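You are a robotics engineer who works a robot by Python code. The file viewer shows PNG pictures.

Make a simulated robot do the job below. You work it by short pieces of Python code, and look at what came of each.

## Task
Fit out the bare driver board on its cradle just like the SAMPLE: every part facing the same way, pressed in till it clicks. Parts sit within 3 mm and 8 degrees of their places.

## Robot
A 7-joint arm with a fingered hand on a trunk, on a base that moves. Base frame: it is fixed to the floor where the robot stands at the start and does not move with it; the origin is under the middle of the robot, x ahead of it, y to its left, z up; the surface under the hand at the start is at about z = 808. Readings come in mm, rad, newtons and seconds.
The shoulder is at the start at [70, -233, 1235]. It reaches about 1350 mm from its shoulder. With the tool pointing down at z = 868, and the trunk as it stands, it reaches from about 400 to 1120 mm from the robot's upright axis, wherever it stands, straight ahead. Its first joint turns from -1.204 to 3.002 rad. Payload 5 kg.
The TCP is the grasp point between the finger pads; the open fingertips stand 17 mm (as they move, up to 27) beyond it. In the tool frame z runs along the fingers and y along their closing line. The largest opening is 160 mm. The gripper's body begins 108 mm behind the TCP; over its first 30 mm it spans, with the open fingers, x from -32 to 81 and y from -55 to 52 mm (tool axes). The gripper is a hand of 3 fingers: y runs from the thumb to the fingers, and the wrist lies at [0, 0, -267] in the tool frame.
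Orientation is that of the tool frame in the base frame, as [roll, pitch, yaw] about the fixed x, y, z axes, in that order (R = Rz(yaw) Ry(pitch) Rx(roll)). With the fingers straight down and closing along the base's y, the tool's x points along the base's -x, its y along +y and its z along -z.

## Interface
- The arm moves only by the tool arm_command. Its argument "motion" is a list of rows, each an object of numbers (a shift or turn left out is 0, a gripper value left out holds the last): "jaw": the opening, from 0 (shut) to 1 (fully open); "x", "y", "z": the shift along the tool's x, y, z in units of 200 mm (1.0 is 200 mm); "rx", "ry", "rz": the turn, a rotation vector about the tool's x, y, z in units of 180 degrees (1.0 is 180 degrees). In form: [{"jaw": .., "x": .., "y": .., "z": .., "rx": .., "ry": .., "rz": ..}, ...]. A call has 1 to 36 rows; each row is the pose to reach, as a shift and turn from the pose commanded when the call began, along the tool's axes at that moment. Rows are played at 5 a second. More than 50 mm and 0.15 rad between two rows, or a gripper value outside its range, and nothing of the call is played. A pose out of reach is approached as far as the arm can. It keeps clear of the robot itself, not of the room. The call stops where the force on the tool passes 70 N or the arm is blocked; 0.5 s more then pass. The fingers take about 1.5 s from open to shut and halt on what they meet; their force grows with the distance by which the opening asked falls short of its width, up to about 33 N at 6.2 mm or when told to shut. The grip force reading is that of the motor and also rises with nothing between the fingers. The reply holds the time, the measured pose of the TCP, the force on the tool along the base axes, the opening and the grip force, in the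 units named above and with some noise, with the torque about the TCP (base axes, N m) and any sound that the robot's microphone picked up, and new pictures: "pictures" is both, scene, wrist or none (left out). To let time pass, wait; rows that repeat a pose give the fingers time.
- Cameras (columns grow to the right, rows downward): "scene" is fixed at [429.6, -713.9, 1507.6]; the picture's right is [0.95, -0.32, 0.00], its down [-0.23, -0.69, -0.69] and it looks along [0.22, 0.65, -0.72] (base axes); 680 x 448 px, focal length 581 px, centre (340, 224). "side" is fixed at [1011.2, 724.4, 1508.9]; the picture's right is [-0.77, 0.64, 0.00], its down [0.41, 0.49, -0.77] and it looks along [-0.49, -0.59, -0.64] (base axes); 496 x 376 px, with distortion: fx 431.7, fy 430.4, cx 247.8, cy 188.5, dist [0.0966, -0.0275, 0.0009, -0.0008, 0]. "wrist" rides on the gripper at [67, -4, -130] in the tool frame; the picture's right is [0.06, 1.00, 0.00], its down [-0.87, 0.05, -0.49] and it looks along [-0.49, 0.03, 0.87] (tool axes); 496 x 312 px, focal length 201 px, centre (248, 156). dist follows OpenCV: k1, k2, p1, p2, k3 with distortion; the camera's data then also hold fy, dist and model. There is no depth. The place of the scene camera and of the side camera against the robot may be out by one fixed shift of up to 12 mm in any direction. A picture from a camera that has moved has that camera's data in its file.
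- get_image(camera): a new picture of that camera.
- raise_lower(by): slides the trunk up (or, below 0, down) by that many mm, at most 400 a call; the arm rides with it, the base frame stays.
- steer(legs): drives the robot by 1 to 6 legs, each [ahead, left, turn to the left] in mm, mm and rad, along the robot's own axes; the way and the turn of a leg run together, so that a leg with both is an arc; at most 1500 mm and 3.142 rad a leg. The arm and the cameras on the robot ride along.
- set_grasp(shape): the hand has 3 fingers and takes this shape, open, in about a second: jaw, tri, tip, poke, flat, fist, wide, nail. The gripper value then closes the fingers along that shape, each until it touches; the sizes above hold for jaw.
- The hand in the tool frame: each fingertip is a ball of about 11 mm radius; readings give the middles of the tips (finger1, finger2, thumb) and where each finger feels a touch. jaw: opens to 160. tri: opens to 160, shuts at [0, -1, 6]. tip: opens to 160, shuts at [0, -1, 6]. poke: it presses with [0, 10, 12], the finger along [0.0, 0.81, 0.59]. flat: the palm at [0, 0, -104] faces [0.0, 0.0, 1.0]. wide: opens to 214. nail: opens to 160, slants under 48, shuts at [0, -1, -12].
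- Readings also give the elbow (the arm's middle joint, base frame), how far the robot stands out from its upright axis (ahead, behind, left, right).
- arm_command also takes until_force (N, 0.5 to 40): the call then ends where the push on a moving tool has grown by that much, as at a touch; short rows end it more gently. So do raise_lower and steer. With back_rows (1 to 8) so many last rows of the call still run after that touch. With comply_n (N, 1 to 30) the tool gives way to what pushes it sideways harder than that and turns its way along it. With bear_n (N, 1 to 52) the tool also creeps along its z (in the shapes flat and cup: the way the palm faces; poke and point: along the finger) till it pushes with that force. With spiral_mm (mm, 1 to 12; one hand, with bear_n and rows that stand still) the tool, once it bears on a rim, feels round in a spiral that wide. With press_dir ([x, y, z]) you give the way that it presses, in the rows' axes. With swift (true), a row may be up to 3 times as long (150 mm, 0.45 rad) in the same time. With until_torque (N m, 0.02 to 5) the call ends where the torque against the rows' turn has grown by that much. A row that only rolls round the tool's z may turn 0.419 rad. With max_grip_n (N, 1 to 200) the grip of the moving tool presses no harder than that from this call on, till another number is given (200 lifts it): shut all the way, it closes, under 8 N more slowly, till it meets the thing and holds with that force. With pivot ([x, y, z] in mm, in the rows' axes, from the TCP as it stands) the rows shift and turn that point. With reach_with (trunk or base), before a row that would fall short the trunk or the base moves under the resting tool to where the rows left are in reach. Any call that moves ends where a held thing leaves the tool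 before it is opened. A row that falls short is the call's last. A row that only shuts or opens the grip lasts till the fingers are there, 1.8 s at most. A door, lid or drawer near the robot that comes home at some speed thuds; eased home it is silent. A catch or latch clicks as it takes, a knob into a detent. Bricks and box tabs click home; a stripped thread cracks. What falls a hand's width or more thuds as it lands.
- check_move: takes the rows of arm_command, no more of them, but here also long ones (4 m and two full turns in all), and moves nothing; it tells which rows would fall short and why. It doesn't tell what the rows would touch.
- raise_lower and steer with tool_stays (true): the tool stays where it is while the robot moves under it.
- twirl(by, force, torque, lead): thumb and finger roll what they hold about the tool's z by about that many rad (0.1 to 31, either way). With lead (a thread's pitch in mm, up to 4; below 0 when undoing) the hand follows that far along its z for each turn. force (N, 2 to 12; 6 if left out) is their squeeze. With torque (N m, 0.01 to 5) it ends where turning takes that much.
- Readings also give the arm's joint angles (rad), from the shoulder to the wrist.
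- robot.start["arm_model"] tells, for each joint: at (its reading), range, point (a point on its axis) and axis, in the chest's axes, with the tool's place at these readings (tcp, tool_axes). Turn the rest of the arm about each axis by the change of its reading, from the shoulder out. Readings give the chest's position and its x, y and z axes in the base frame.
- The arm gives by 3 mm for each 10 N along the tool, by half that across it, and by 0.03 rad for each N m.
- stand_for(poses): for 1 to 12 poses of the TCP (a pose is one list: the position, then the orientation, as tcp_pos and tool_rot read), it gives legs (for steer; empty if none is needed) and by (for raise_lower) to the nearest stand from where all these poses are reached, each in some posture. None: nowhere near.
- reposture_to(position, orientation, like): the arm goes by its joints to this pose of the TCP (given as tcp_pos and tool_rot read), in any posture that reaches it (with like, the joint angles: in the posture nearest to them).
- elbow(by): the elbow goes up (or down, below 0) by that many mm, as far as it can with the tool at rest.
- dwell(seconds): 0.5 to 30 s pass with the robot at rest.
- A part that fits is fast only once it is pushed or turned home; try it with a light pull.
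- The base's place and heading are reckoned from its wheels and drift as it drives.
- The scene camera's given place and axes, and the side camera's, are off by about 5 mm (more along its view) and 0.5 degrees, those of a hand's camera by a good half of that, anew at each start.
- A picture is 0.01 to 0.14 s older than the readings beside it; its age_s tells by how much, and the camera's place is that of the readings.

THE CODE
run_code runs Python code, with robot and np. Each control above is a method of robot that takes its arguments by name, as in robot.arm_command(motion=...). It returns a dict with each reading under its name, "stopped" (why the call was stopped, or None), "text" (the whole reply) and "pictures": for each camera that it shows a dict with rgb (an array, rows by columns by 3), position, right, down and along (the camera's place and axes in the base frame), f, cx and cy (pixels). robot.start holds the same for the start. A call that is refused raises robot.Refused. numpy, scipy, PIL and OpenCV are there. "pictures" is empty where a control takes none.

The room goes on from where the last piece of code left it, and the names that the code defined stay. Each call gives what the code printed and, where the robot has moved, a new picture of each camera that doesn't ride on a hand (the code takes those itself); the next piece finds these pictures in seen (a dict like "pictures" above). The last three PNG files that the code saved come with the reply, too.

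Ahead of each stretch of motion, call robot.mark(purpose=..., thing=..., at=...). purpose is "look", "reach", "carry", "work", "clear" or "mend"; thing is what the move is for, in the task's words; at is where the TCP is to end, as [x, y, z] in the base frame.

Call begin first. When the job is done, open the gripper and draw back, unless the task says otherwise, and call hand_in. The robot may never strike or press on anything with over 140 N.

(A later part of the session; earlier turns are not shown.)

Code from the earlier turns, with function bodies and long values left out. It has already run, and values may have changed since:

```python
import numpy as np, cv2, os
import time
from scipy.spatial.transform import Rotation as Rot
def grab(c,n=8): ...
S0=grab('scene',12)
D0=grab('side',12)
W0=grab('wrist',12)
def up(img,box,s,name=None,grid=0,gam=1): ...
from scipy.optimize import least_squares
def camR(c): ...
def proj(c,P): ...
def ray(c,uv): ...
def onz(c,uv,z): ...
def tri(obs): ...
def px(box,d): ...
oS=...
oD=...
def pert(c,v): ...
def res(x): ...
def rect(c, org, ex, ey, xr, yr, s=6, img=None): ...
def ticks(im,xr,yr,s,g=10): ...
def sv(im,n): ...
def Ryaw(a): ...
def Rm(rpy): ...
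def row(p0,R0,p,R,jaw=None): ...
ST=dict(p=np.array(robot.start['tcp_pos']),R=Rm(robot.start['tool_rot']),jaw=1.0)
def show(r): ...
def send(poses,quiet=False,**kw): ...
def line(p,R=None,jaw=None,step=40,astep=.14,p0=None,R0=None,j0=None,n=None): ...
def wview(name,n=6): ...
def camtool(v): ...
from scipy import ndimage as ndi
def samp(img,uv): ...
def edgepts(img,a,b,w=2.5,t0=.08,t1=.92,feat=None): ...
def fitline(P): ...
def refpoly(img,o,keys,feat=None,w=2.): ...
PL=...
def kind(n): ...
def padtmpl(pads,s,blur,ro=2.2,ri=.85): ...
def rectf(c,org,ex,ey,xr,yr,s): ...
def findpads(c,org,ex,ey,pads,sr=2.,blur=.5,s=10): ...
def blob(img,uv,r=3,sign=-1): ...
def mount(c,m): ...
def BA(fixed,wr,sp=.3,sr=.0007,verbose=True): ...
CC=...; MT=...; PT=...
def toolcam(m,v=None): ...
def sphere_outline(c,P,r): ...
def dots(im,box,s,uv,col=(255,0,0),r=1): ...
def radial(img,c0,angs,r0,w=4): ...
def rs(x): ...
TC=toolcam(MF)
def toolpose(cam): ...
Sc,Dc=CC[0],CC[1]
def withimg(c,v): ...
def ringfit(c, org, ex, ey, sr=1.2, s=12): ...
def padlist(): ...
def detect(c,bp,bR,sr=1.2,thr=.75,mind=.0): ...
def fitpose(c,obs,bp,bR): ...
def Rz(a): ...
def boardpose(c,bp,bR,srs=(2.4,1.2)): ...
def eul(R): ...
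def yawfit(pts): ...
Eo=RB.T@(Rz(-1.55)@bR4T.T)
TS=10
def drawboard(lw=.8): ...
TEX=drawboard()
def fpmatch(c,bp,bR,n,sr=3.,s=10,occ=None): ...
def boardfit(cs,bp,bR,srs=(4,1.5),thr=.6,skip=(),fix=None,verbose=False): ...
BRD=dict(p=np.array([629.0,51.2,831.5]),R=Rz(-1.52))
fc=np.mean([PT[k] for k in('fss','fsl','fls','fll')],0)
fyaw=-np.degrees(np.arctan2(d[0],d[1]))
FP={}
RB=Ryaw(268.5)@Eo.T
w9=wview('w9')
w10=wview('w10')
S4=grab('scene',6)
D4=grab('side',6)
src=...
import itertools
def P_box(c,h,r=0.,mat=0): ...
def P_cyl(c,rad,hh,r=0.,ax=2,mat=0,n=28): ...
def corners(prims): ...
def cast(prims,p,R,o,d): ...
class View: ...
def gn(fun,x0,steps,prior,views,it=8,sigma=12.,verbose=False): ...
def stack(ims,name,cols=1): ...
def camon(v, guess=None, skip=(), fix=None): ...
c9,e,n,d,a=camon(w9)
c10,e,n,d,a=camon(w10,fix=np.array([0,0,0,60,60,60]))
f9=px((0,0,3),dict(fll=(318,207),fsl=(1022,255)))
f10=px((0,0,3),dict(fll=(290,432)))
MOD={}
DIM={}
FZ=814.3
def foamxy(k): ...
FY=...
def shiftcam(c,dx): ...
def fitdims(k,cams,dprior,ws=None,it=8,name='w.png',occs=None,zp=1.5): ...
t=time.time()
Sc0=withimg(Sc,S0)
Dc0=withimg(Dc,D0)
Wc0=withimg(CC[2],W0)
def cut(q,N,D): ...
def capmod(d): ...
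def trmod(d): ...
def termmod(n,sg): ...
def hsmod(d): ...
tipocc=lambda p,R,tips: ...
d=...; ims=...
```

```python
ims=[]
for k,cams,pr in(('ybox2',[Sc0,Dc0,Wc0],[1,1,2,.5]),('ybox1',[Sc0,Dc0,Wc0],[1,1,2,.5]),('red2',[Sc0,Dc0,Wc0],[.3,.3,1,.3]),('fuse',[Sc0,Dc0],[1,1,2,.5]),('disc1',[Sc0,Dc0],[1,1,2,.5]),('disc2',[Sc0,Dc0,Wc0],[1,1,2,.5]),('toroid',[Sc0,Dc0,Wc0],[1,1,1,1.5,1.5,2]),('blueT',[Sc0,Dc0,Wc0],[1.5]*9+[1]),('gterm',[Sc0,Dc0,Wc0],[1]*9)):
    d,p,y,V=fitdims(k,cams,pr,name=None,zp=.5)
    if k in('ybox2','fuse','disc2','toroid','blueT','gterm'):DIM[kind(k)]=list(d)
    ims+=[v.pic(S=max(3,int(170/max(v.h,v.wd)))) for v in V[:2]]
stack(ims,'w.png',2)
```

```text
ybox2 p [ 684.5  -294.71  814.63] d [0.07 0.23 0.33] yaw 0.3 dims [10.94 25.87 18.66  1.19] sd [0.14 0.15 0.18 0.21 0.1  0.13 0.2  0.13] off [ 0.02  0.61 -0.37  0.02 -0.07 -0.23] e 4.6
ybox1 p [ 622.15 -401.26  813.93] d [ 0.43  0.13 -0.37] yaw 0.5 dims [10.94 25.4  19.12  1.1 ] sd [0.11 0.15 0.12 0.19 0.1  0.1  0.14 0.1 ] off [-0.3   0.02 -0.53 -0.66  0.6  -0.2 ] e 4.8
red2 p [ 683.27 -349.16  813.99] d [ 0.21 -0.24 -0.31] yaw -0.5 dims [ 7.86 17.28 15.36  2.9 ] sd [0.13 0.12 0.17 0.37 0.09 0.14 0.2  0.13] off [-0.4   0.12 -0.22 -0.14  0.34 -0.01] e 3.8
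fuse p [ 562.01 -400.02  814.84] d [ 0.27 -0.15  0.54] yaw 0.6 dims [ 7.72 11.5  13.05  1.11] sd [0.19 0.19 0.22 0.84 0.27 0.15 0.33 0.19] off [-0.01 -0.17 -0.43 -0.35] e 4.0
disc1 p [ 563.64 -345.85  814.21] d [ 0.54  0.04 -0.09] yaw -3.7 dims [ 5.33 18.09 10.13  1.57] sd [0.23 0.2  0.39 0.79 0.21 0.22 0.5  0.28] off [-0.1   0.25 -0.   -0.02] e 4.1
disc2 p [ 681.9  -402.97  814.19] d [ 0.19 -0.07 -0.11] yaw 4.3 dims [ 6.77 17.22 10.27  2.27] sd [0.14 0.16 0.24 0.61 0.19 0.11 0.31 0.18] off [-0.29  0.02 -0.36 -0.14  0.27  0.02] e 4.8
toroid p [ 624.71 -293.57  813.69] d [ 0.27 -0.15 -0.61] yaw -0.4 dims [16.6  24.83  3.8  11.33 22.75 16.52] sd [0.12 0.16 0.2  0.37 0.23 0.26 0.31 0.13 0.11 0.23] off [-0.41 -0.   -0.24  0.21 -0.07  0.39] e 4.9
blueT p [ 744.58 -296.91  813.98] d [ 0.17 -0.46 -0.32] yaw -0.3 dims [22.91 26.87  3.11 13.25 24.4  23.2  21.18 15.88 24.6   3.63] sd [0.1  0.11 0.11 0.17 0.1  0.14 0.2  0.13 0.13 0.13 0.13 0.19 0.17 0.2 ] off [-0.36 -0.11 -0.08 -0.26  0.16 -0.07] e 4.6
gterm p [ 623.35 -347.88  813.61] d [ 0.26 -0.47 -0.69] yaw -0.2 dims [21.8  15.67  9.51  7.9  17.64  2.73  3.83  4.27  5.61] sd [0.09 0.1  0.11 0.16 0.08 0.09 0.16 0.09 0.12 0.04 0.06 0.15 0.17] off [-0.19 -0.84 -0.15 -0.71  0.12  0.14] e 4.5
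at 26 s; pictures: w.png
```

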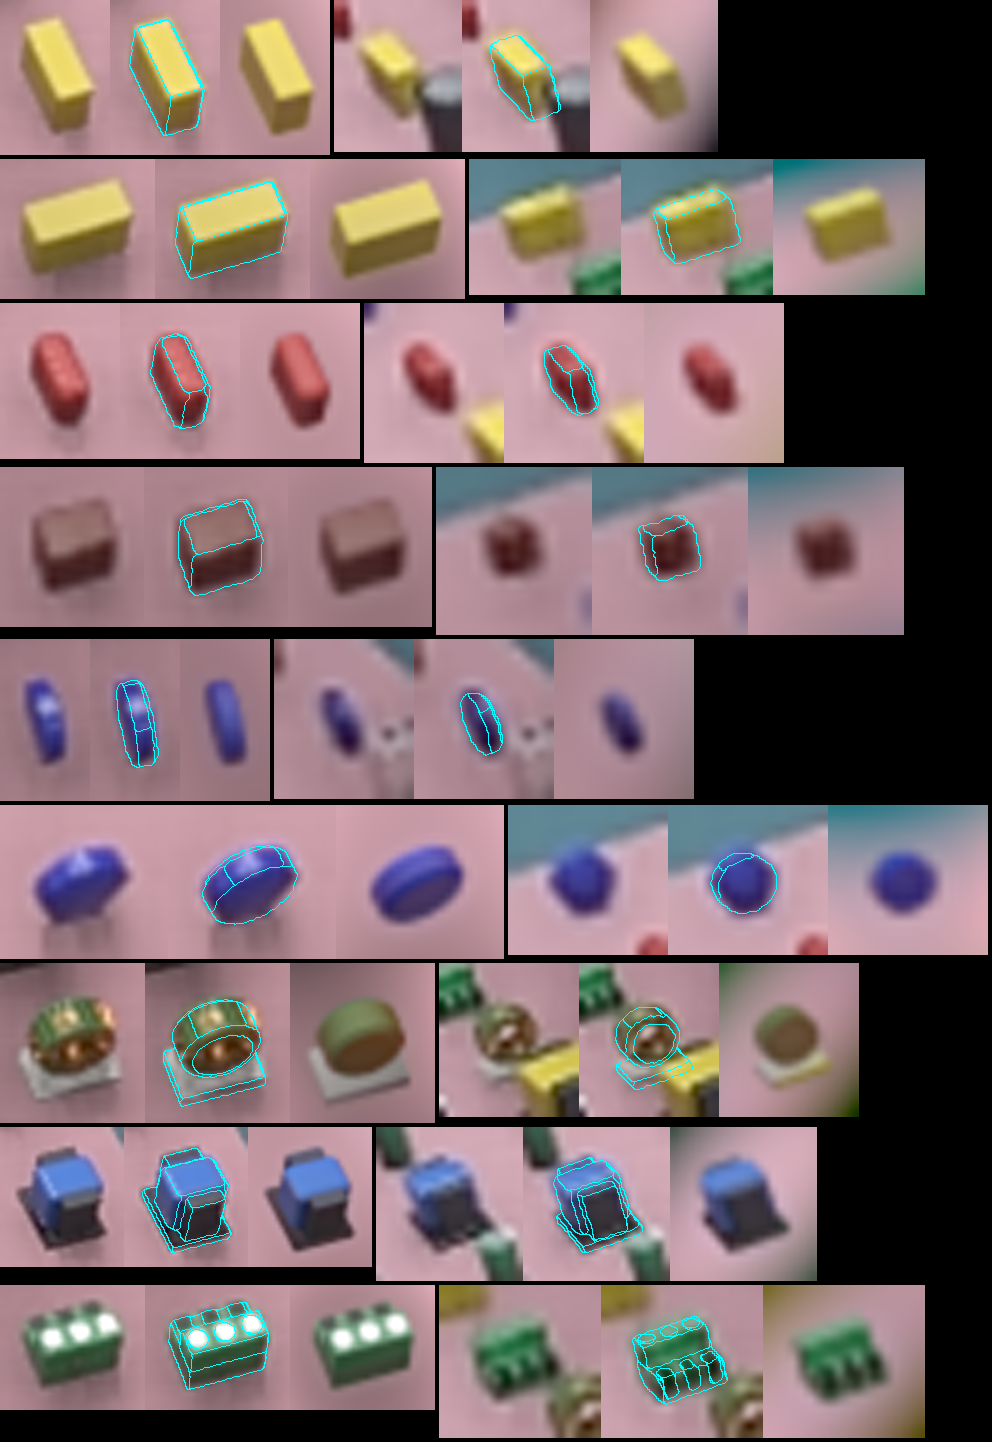

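```python
c=mount(w10,MT);p,R=toolpose(c10);print(p,eul(R))
Ss=withimg(Sc,S4)
def fromrect(y,z):return proj(Ss,toolpose(c)[0]+toolpose(c)[1]@[0,y,z])[0]
for nm,uw,yz in(('thDIP',(193.3,137),(-45.5,-4)),('thPIP',(124.8,162.5),(-70,-37)),('f1DIP',(317.8,119.7),(32,19)),('f1PIP',(377,150),(46,-19.5))):
    X=tri([(c10,uw),(Ss,fromrect(*yz))]);print(nm,R.T@(X-p),proj(c10,X)-uw)
def ballfit(img,c0,angs,r0,rad,guess,zfix=None):
    e=radial(img,c0,angs,r0,4);d=ray(TC,e);d/=np.linalg.norm(d,axis=1)[:,None]
    s=least_squares(lambda x:np.r_[(np.linalg.norm(np.cross(d,x-TC['position']),axis=1)-rad)/.2,(x[2]-guess[2])/1.],guess,loss='soft_l1');return s.x
print(ballfit(w10['rgbf'],(216,141),np.arange(-50,95,5),15,11.8,[0,-25,5.]),ballfit(w10['rgbf'],(282,125),np.arange(90,250,5),14.5,10.9,[15,20,6.]),ballfit(w10['rgbf'],(276,161),np.arange(90,250,5),12.5,10.9,[-15,20,6.]))
up(w10['rgbf'],(160,100,345,200),8,'w.png',10,.55)
up(S4['rgbf'],(295,190,410,280),11,'s.png',10,.55)
up(D4['rgbf'],(100,120,170,170),16,'d.png',10,.6)
```

```text
[ 627.48 -187.36  865.83] [179.73  -0.05 -91.6 ]
thDIP [ 17.12 -36.74 -25.88] [[-1.48 -0.3 ]]
thPIP [ 12.7  -62.97 -51.44] [[-1.69  1.86]]
f1DIP [ 26.6   38.79 -13.23] [[1.07 1.78]]
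f1PIP [ 27.52  53.13 -51.85] [[0.37 1.08]]
[ -0.   -27.87   5.2 ] [12.59 21.56 14.46] [-18.63  21.6   12.7 ]
at 26 s; pictures: w.png, s.png, d.png
```

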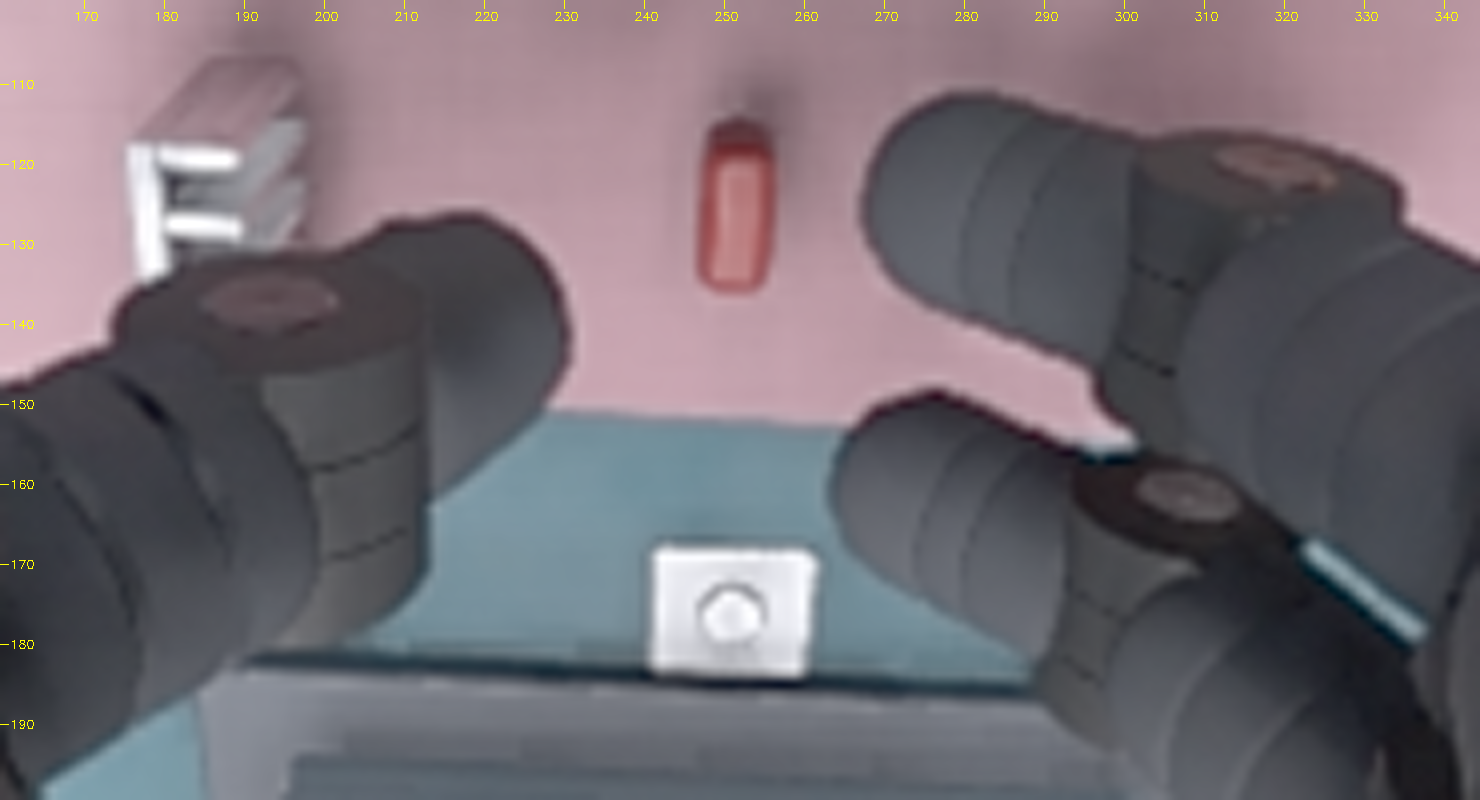

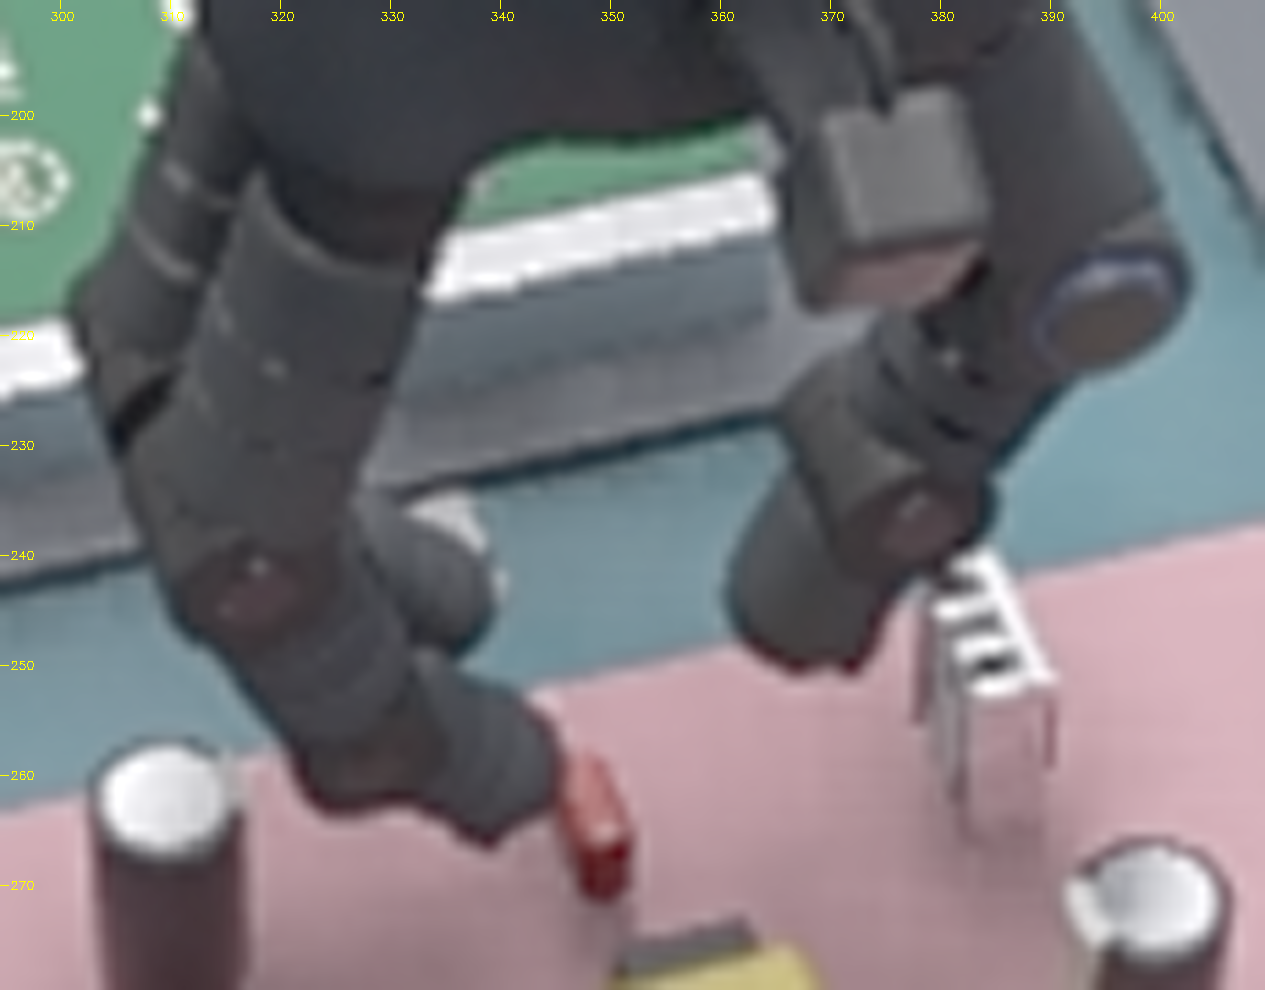

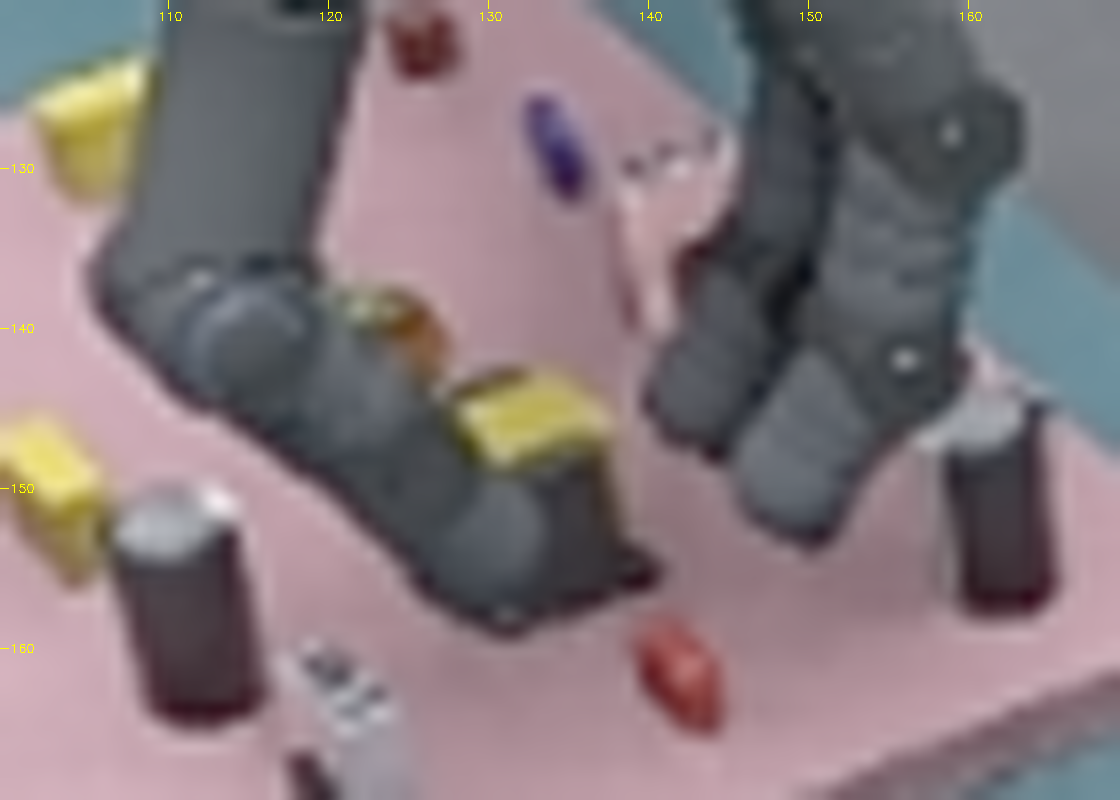

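```python
DIM.update(gcap=[6.2,24.6,4.7,2.9,.5],bcap=[10.6,35.15,8.05,5.05,.55],ybox=[10.7,25.7,18.8,1.1],disc=[5.6,17.6,10.2,1.7],fuse=[7.6,11.4,13,1.1],red=[7.85,17.2,15.2,2.9])
FZ=814.0
def handocc(p,R,tips):
    o=[]
    for t,r in zip(tips,(10.5,10.5,11.5)):
        t=np.array(t,float);d=np.array([0,18,-19.]) if r<11 else np.array([0,-11,-29.])
        o+=[(p+R@(t+d*a),r+a*1.2) for a in np.linspace(0,1,7)]
    return o
def locate(k,cam,p0,R0,prior=(2,2,.01,0,0,4),plane=None,occ=(),maskfn=None,it=8,pivot=None,margin=4,dims=None):
    pr=MOD[kind(k)](DIM[kind(k)] if dims is None else dims);cs=cam if isinstance(cam,list) else [cam]
    pv=np.zeros(3) if pivot is None else np.array(pivot,float)
    V=[View(c,p0+corners(pr)@R0.T,margin=margin,plane=plane,occ=occ,maskfn=maskfn) for c in cs]
    def pose(x):
        R=R0@Rot.from_rotvec(np.radians(x[3:])).as_matrix();return p0+R0@(x[:3]+pv)-R@pv,R
    x,sd,e=gn(lambda x:np.concatenate([v.resid(pr,*pose(x)) for v in V]),np.zeros(6),[.2,.2,.25,1.5,1.5,1.5],prior,V,it=it)
    p,R=pose(x);return p,R,sd,e,V
pp,pR,sd,e,V=locate('red1',c10,foamxy('red1'),Rz(fyaw));print(pp,eul(pR),sd,e)
p,R=toolpose(c10)
# the commanded frame: keep its turn, take the measured place
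ST['p']=p
g=pp+[1.1,0,17.6];print(g)
r=send(line(g,jaw=14/160,n=4)+[(g,RB,14/160)],until_force=2.5);print(r['fingertips'])
w11=wview('w11');c=mount(w11,MT);print(toolpose(c)[0])
pp1,pR1,sd,e,V=locate('red1',withimg(TC,w11),R.T@(pp-g),R.T@pR,prior=(2,2,1,0,0,4),occ=handocc(np.zeros(3),np.eye(3),r['fingertips']));print(pp1,eul(pR1),sd,e)
stack([V[0].pic()],'s.png')
up(w11['rgbf'],(160,80,345,200),8,'w.png',10,.6)
```

```text
[ 627.15 -187.31  814.  ] [ 0.    0.   -1.73] [0.03 0.05 0.01 0.   0.   0.3 ] 3.823025683023594
[ 628.25 -187.31  831.6 ]
t 28.4 tcp [627.1, -184.5, 833.8] err [-1.15  2.81  2.2 ] rot err deg [-0.04  0.06 -0.19] F [-0.5, -0.1, 1.2] T [-0.02, -0.04, 0.0] w 12.9 ff 0.0 stop stopped in row 5: the force on the tool changed by as much as was asked; the commanded pose now lies on the row's line, as far along as the tool got
   | touch: [-, -, [-3.3, -21.1, 18.3]]
   | joints allow a turn about the tool's z of: [3.142, -2.793]
   | stopped in row 5: the force on the tool changed by as much as was asked; the commanded pose now lies on the row's line, as far along as the tool got
[[15.2, 17.0, 6.3], [-15.2, 16.4, 5.9], [0.3, -18.0, 5.3]]
[ 627.83 -185.45  832.09]
[ 0.94  0.59 19.13] [-179.96    0.27  -92.28] [0.03 0.13 0.25 0.   0.   0.31] 4.3423742984675915
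at 28 s; pictures: scene, side, s.png, w.png
```

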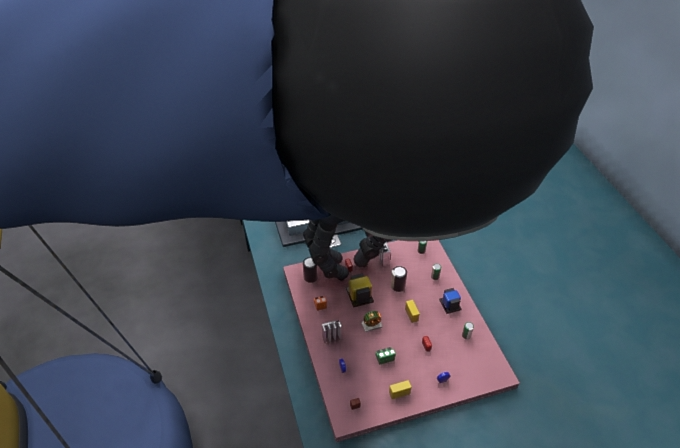

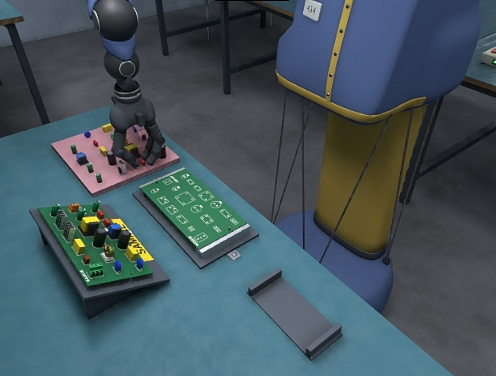

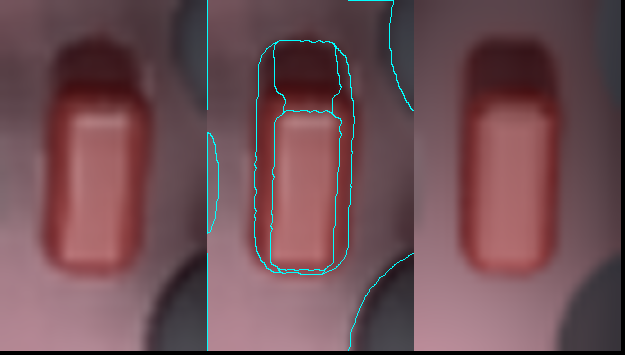

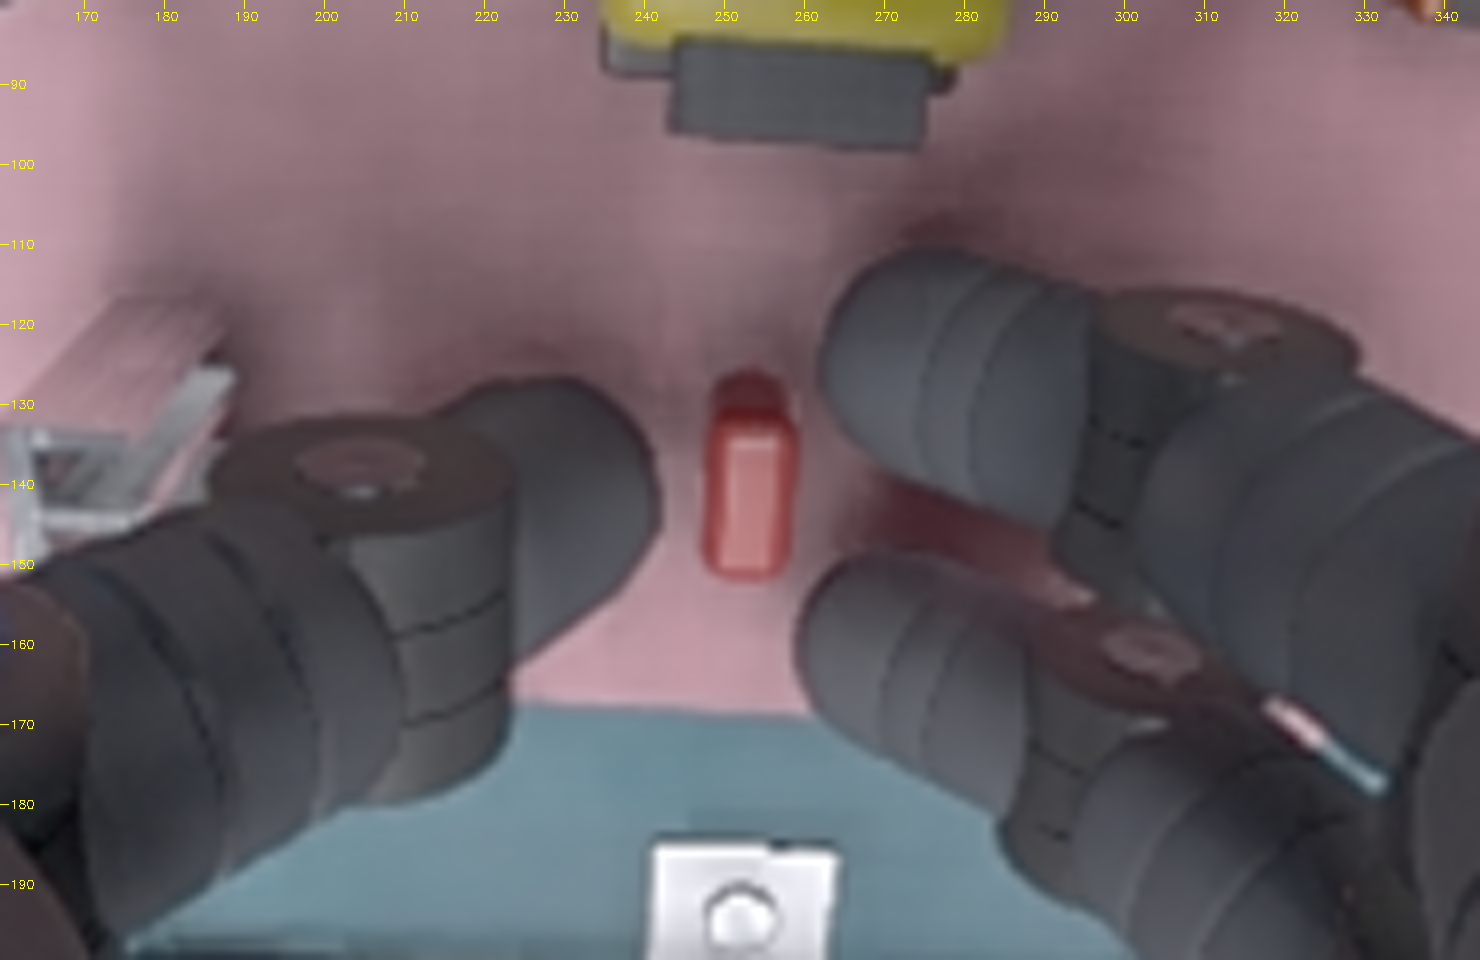

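```python
def tmove(d): return ST['p']+ST['R']@np.array(d,float)
ST['p']=np.array([pp[0]+.59,pp[1]+1.2,FZ+18.4])
p=tmove([1.2,-.4,-.4])
r=send([(p,RB,10/160),(p,RB,0.),(p,RB,0.)],max_grip_n=10);print(r['fingertips'])
w12=wview('w12')
robot.mark(purpose='carry',thing='red film capacitor',at=[584,10,850])
r=send([(p+[0,0,z],RB,None) for z in(3,8,18,32,44)]);print(r['fingertips'])
w13=wview('w13');D5=grab('side',6)
a=up(w12['rgbf'],(205,100,305,185),8,None,10,.6);b=up(w13['rgbf'],(205,100,305,185),8,None,10,.6);stack([a,b],'w.png',2)
up(D5['rgbf'],(110,115,170,170),16,'d.png',10,.6)
```

```text
t 29.6 tcp [629.1, -188.4, 833.2] err [ 0.99 -1.08  0.4 ] rot err deg [-0.04  0.11 -0.19] F [0.2, 0.6, 0.3] T [-0.02, 0.05, 0.01] w 8.7 ff 10.0 stop None
   | mean force: [0.22, 0.18, 0.17]
   | touch: [[7.7, 7.9, 4.9], [-10.4, 6.4, 5.3], [-0.8, -1.8, 3.9]]
   | joints allow a turn about the tool's z of: [3.142, -2.793]
[[15.4, 11.3, 5.0], [-15.4, 13.2, 4.4], [0.0, -12.5, 2.9]]
t 31.0 tcp [629.3, -186.3, 876.6] err [ 1.19  1.02 -0.2 ] rot err deg [-0.04  0.06 -0.19] F [0.1, 0.5, 0.0] T [0.0, 0.01, 0.06] w 4.5 ff 10.4 stop None
   | touch: [[6.6, 7.5, 5.1], [-10.0, 4.2, 5.0], [-3.2, -1.4, 3.8]]
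   | joints allow a turn about the tool's z of: [3.142, -2.793]
[[14.8, 9.8, 5.0], [-14.9, 11.5, 6.2], [0.8, -10.8, 4.3]]
at 31 s; pictures: scene, side, w.png, d.png
```

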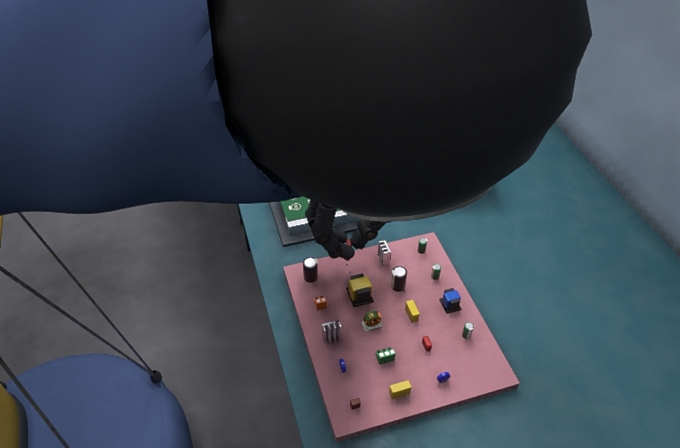

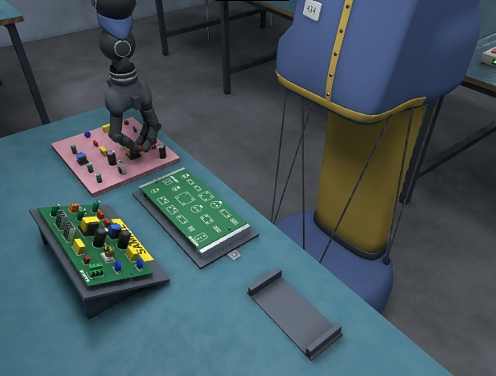

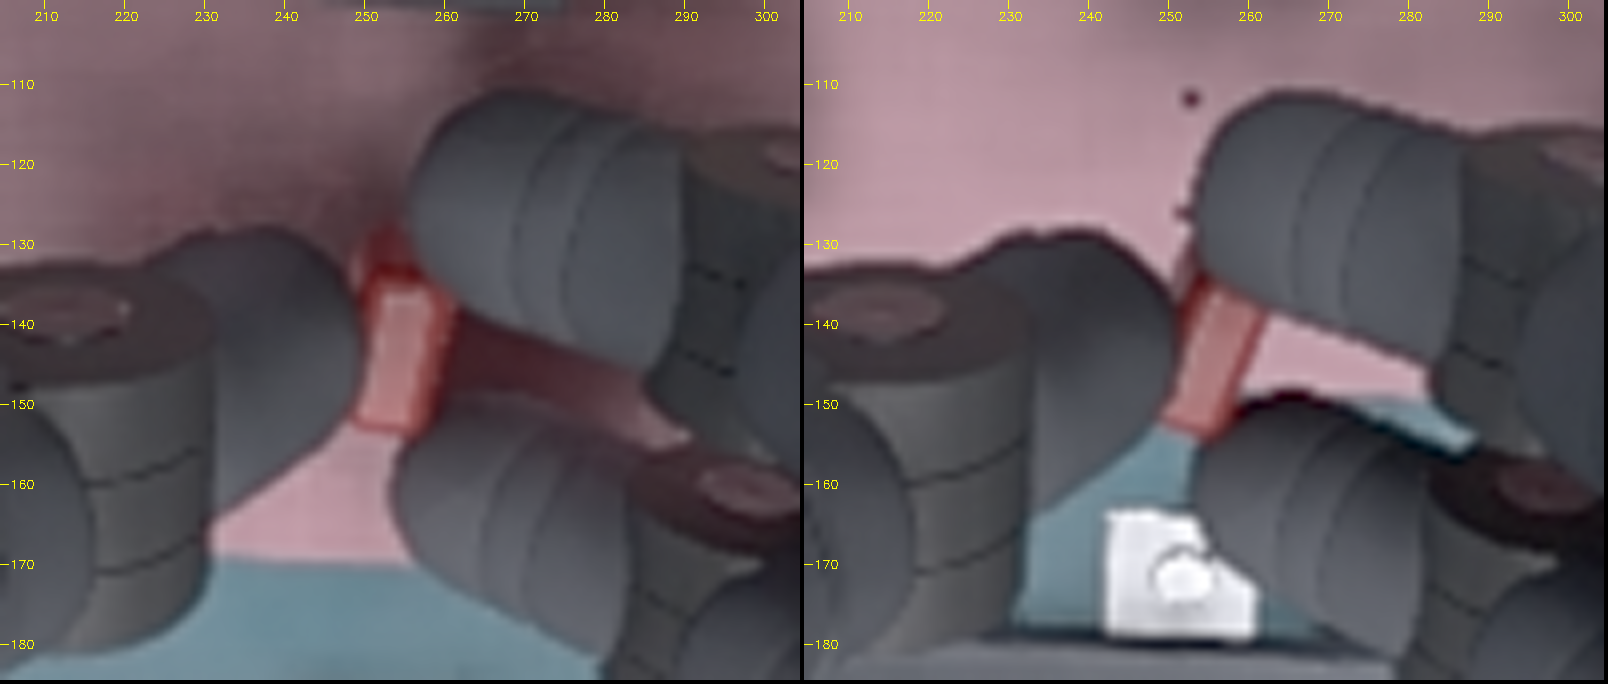

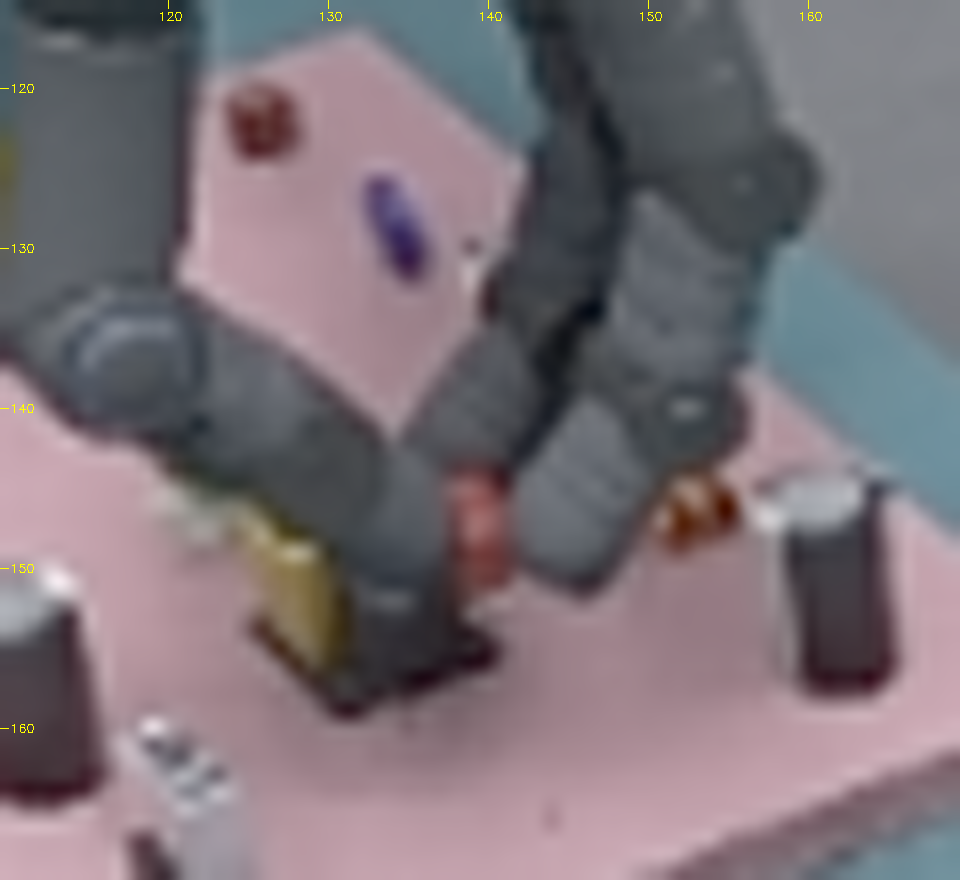

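```python
I3=np.eye(3);Z3=np.zeros(3)
RT0=Rot.from_euler('xyz',[180,0,-90],degrees=True).as_matrix()   # a part in board orientation, seen in the tool frame
def rel(Rp):  # turn of the part against its nominal pose, about its own axes
    return np.degrees(Rot.from_matrix(RT0.T@Rp).as_rotvec())
def redmask(v):
    I=v.I;m=(I[...,0]>1.35*I[...,1]+3);return ndi.binary_dilation(m,iterations=2)
tips=r['fingertips']
for v,yaw in((w12,-3),(w13,-13)):
    pp1,pR1,sd,e,V=locate('red1',withimg(TC,v),np.array([0,1.8,18.]),RT0@Rz(yaw),prior=(2,2,1,4,4,8),occ=handocc(Z3,I3,tips),pivot=(0,0,13),it=10);print(pp1,rel(pR1),sd,e)
    ims=[V[0].pic()] if v is w12 else ims+[V[0].pic()]
stack(ims,'s.png',2)
```

```text
[ 3.34  1.92 12.74] [-3.33  2.07 -7.31] [0.06 0.11 0.17 0.97 1.26 0.59] 5.235930701940725
[ 2.38  1.67 13.86] [ -2.35  -0.65 -15.45] [0.04 0.1  0.13 0.83 0.4  0.51] 5.300842111101093
at 31 s; pictures: s.png
```

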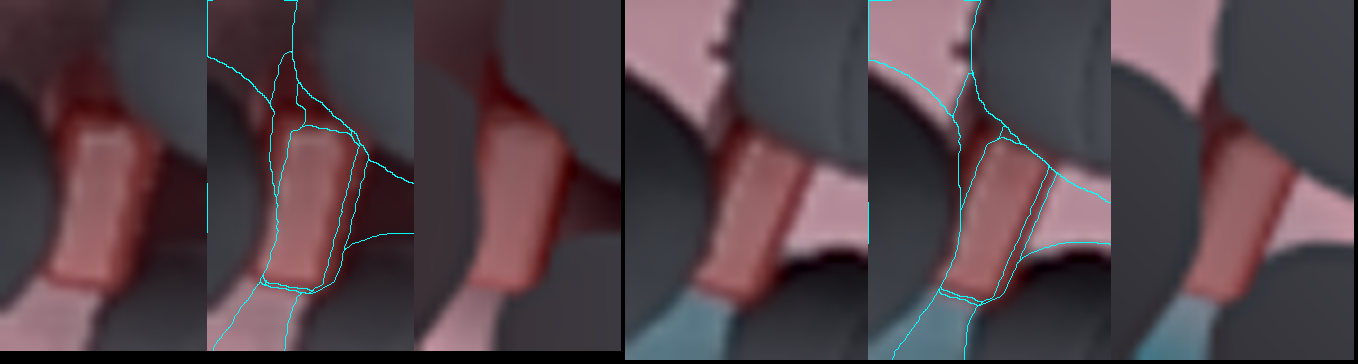

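```python
def place_of(n): return BRD['p']+BRD['R']@np.r_[PL[n],0]
def toolfor(pw,Rw,pT,RT):  # commanded tool pose that puts a part held at (pT,RT) at (pw,Rw)
    Ra=Rw@RT.T;return pw-Ra@pT,Ra@Eo.T
pT=np.array([0.3,1.7,18.]);RT=RT0@Rz(-14)
tp,tR=toolfor(place_of('redB')+[0,0,11],BRD['R'],pT,RT);print(tp,eul(tR))
z=ST['p'][2]
P=line([tp[0],tp[1]-12,z-2],tR,step=40);P+=[(tp+[0,0,5],tR,None),(tp,tR,None)]
r=send(P);print(r['fingertips'])
w14=wview('w14');S5=grab('scene',6);D5=grab('side',6)
up(w14['rgbf'],(0,0,496,312),3,'w.png',20,.7)
a=up(w14['rgbf'],(215,105,295,175),10,None,10,.6)
u=proj(Sc,place_of('redB')+[0,0,15])[0].astype(int);b=up(S5['rgbf'],(u[0]-20,u[1]-20,u[0]+20,u[1]+20),14,None,10,.6)
u=proj(Dc,place_of('redB')+[0,0,15])[0].astype(int);c=up(D5['rgbf'],(u[0]-20,u[1]-20,u[0]+20,u[1]+20),14,None,10,.6)
sv(a,'s.png');stack([b,c],'d.png',2)
```

```text
[585.49  10.84 860.5 ] [179.91  -0.19 -77.34]
t 32.8 tcp [585.8, 11.3, 862.5] err [0.31 0.46 2.  ] rot err deg [ 0.19  0.04 -0.24] F [0.2, -0.8, -0.4] T [0.0, 0.0, 0.01] w 3.7 ff 10.1 stop None
   | touch: [[7.5, 6.9, 4.4], [-11.5, 4.8, 5.3], [-3.3, -1.6, 3.9]]
   | joints allow a turn about the tool's z of: [2.967, -2.967]
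[[14.8, 9.8, 5.0], [-14.9, 11.5, 6.2], [0.8, -10.8, 4.3]]
at 33 s; pictures: scene, side, w.png, s.png, d.png
```

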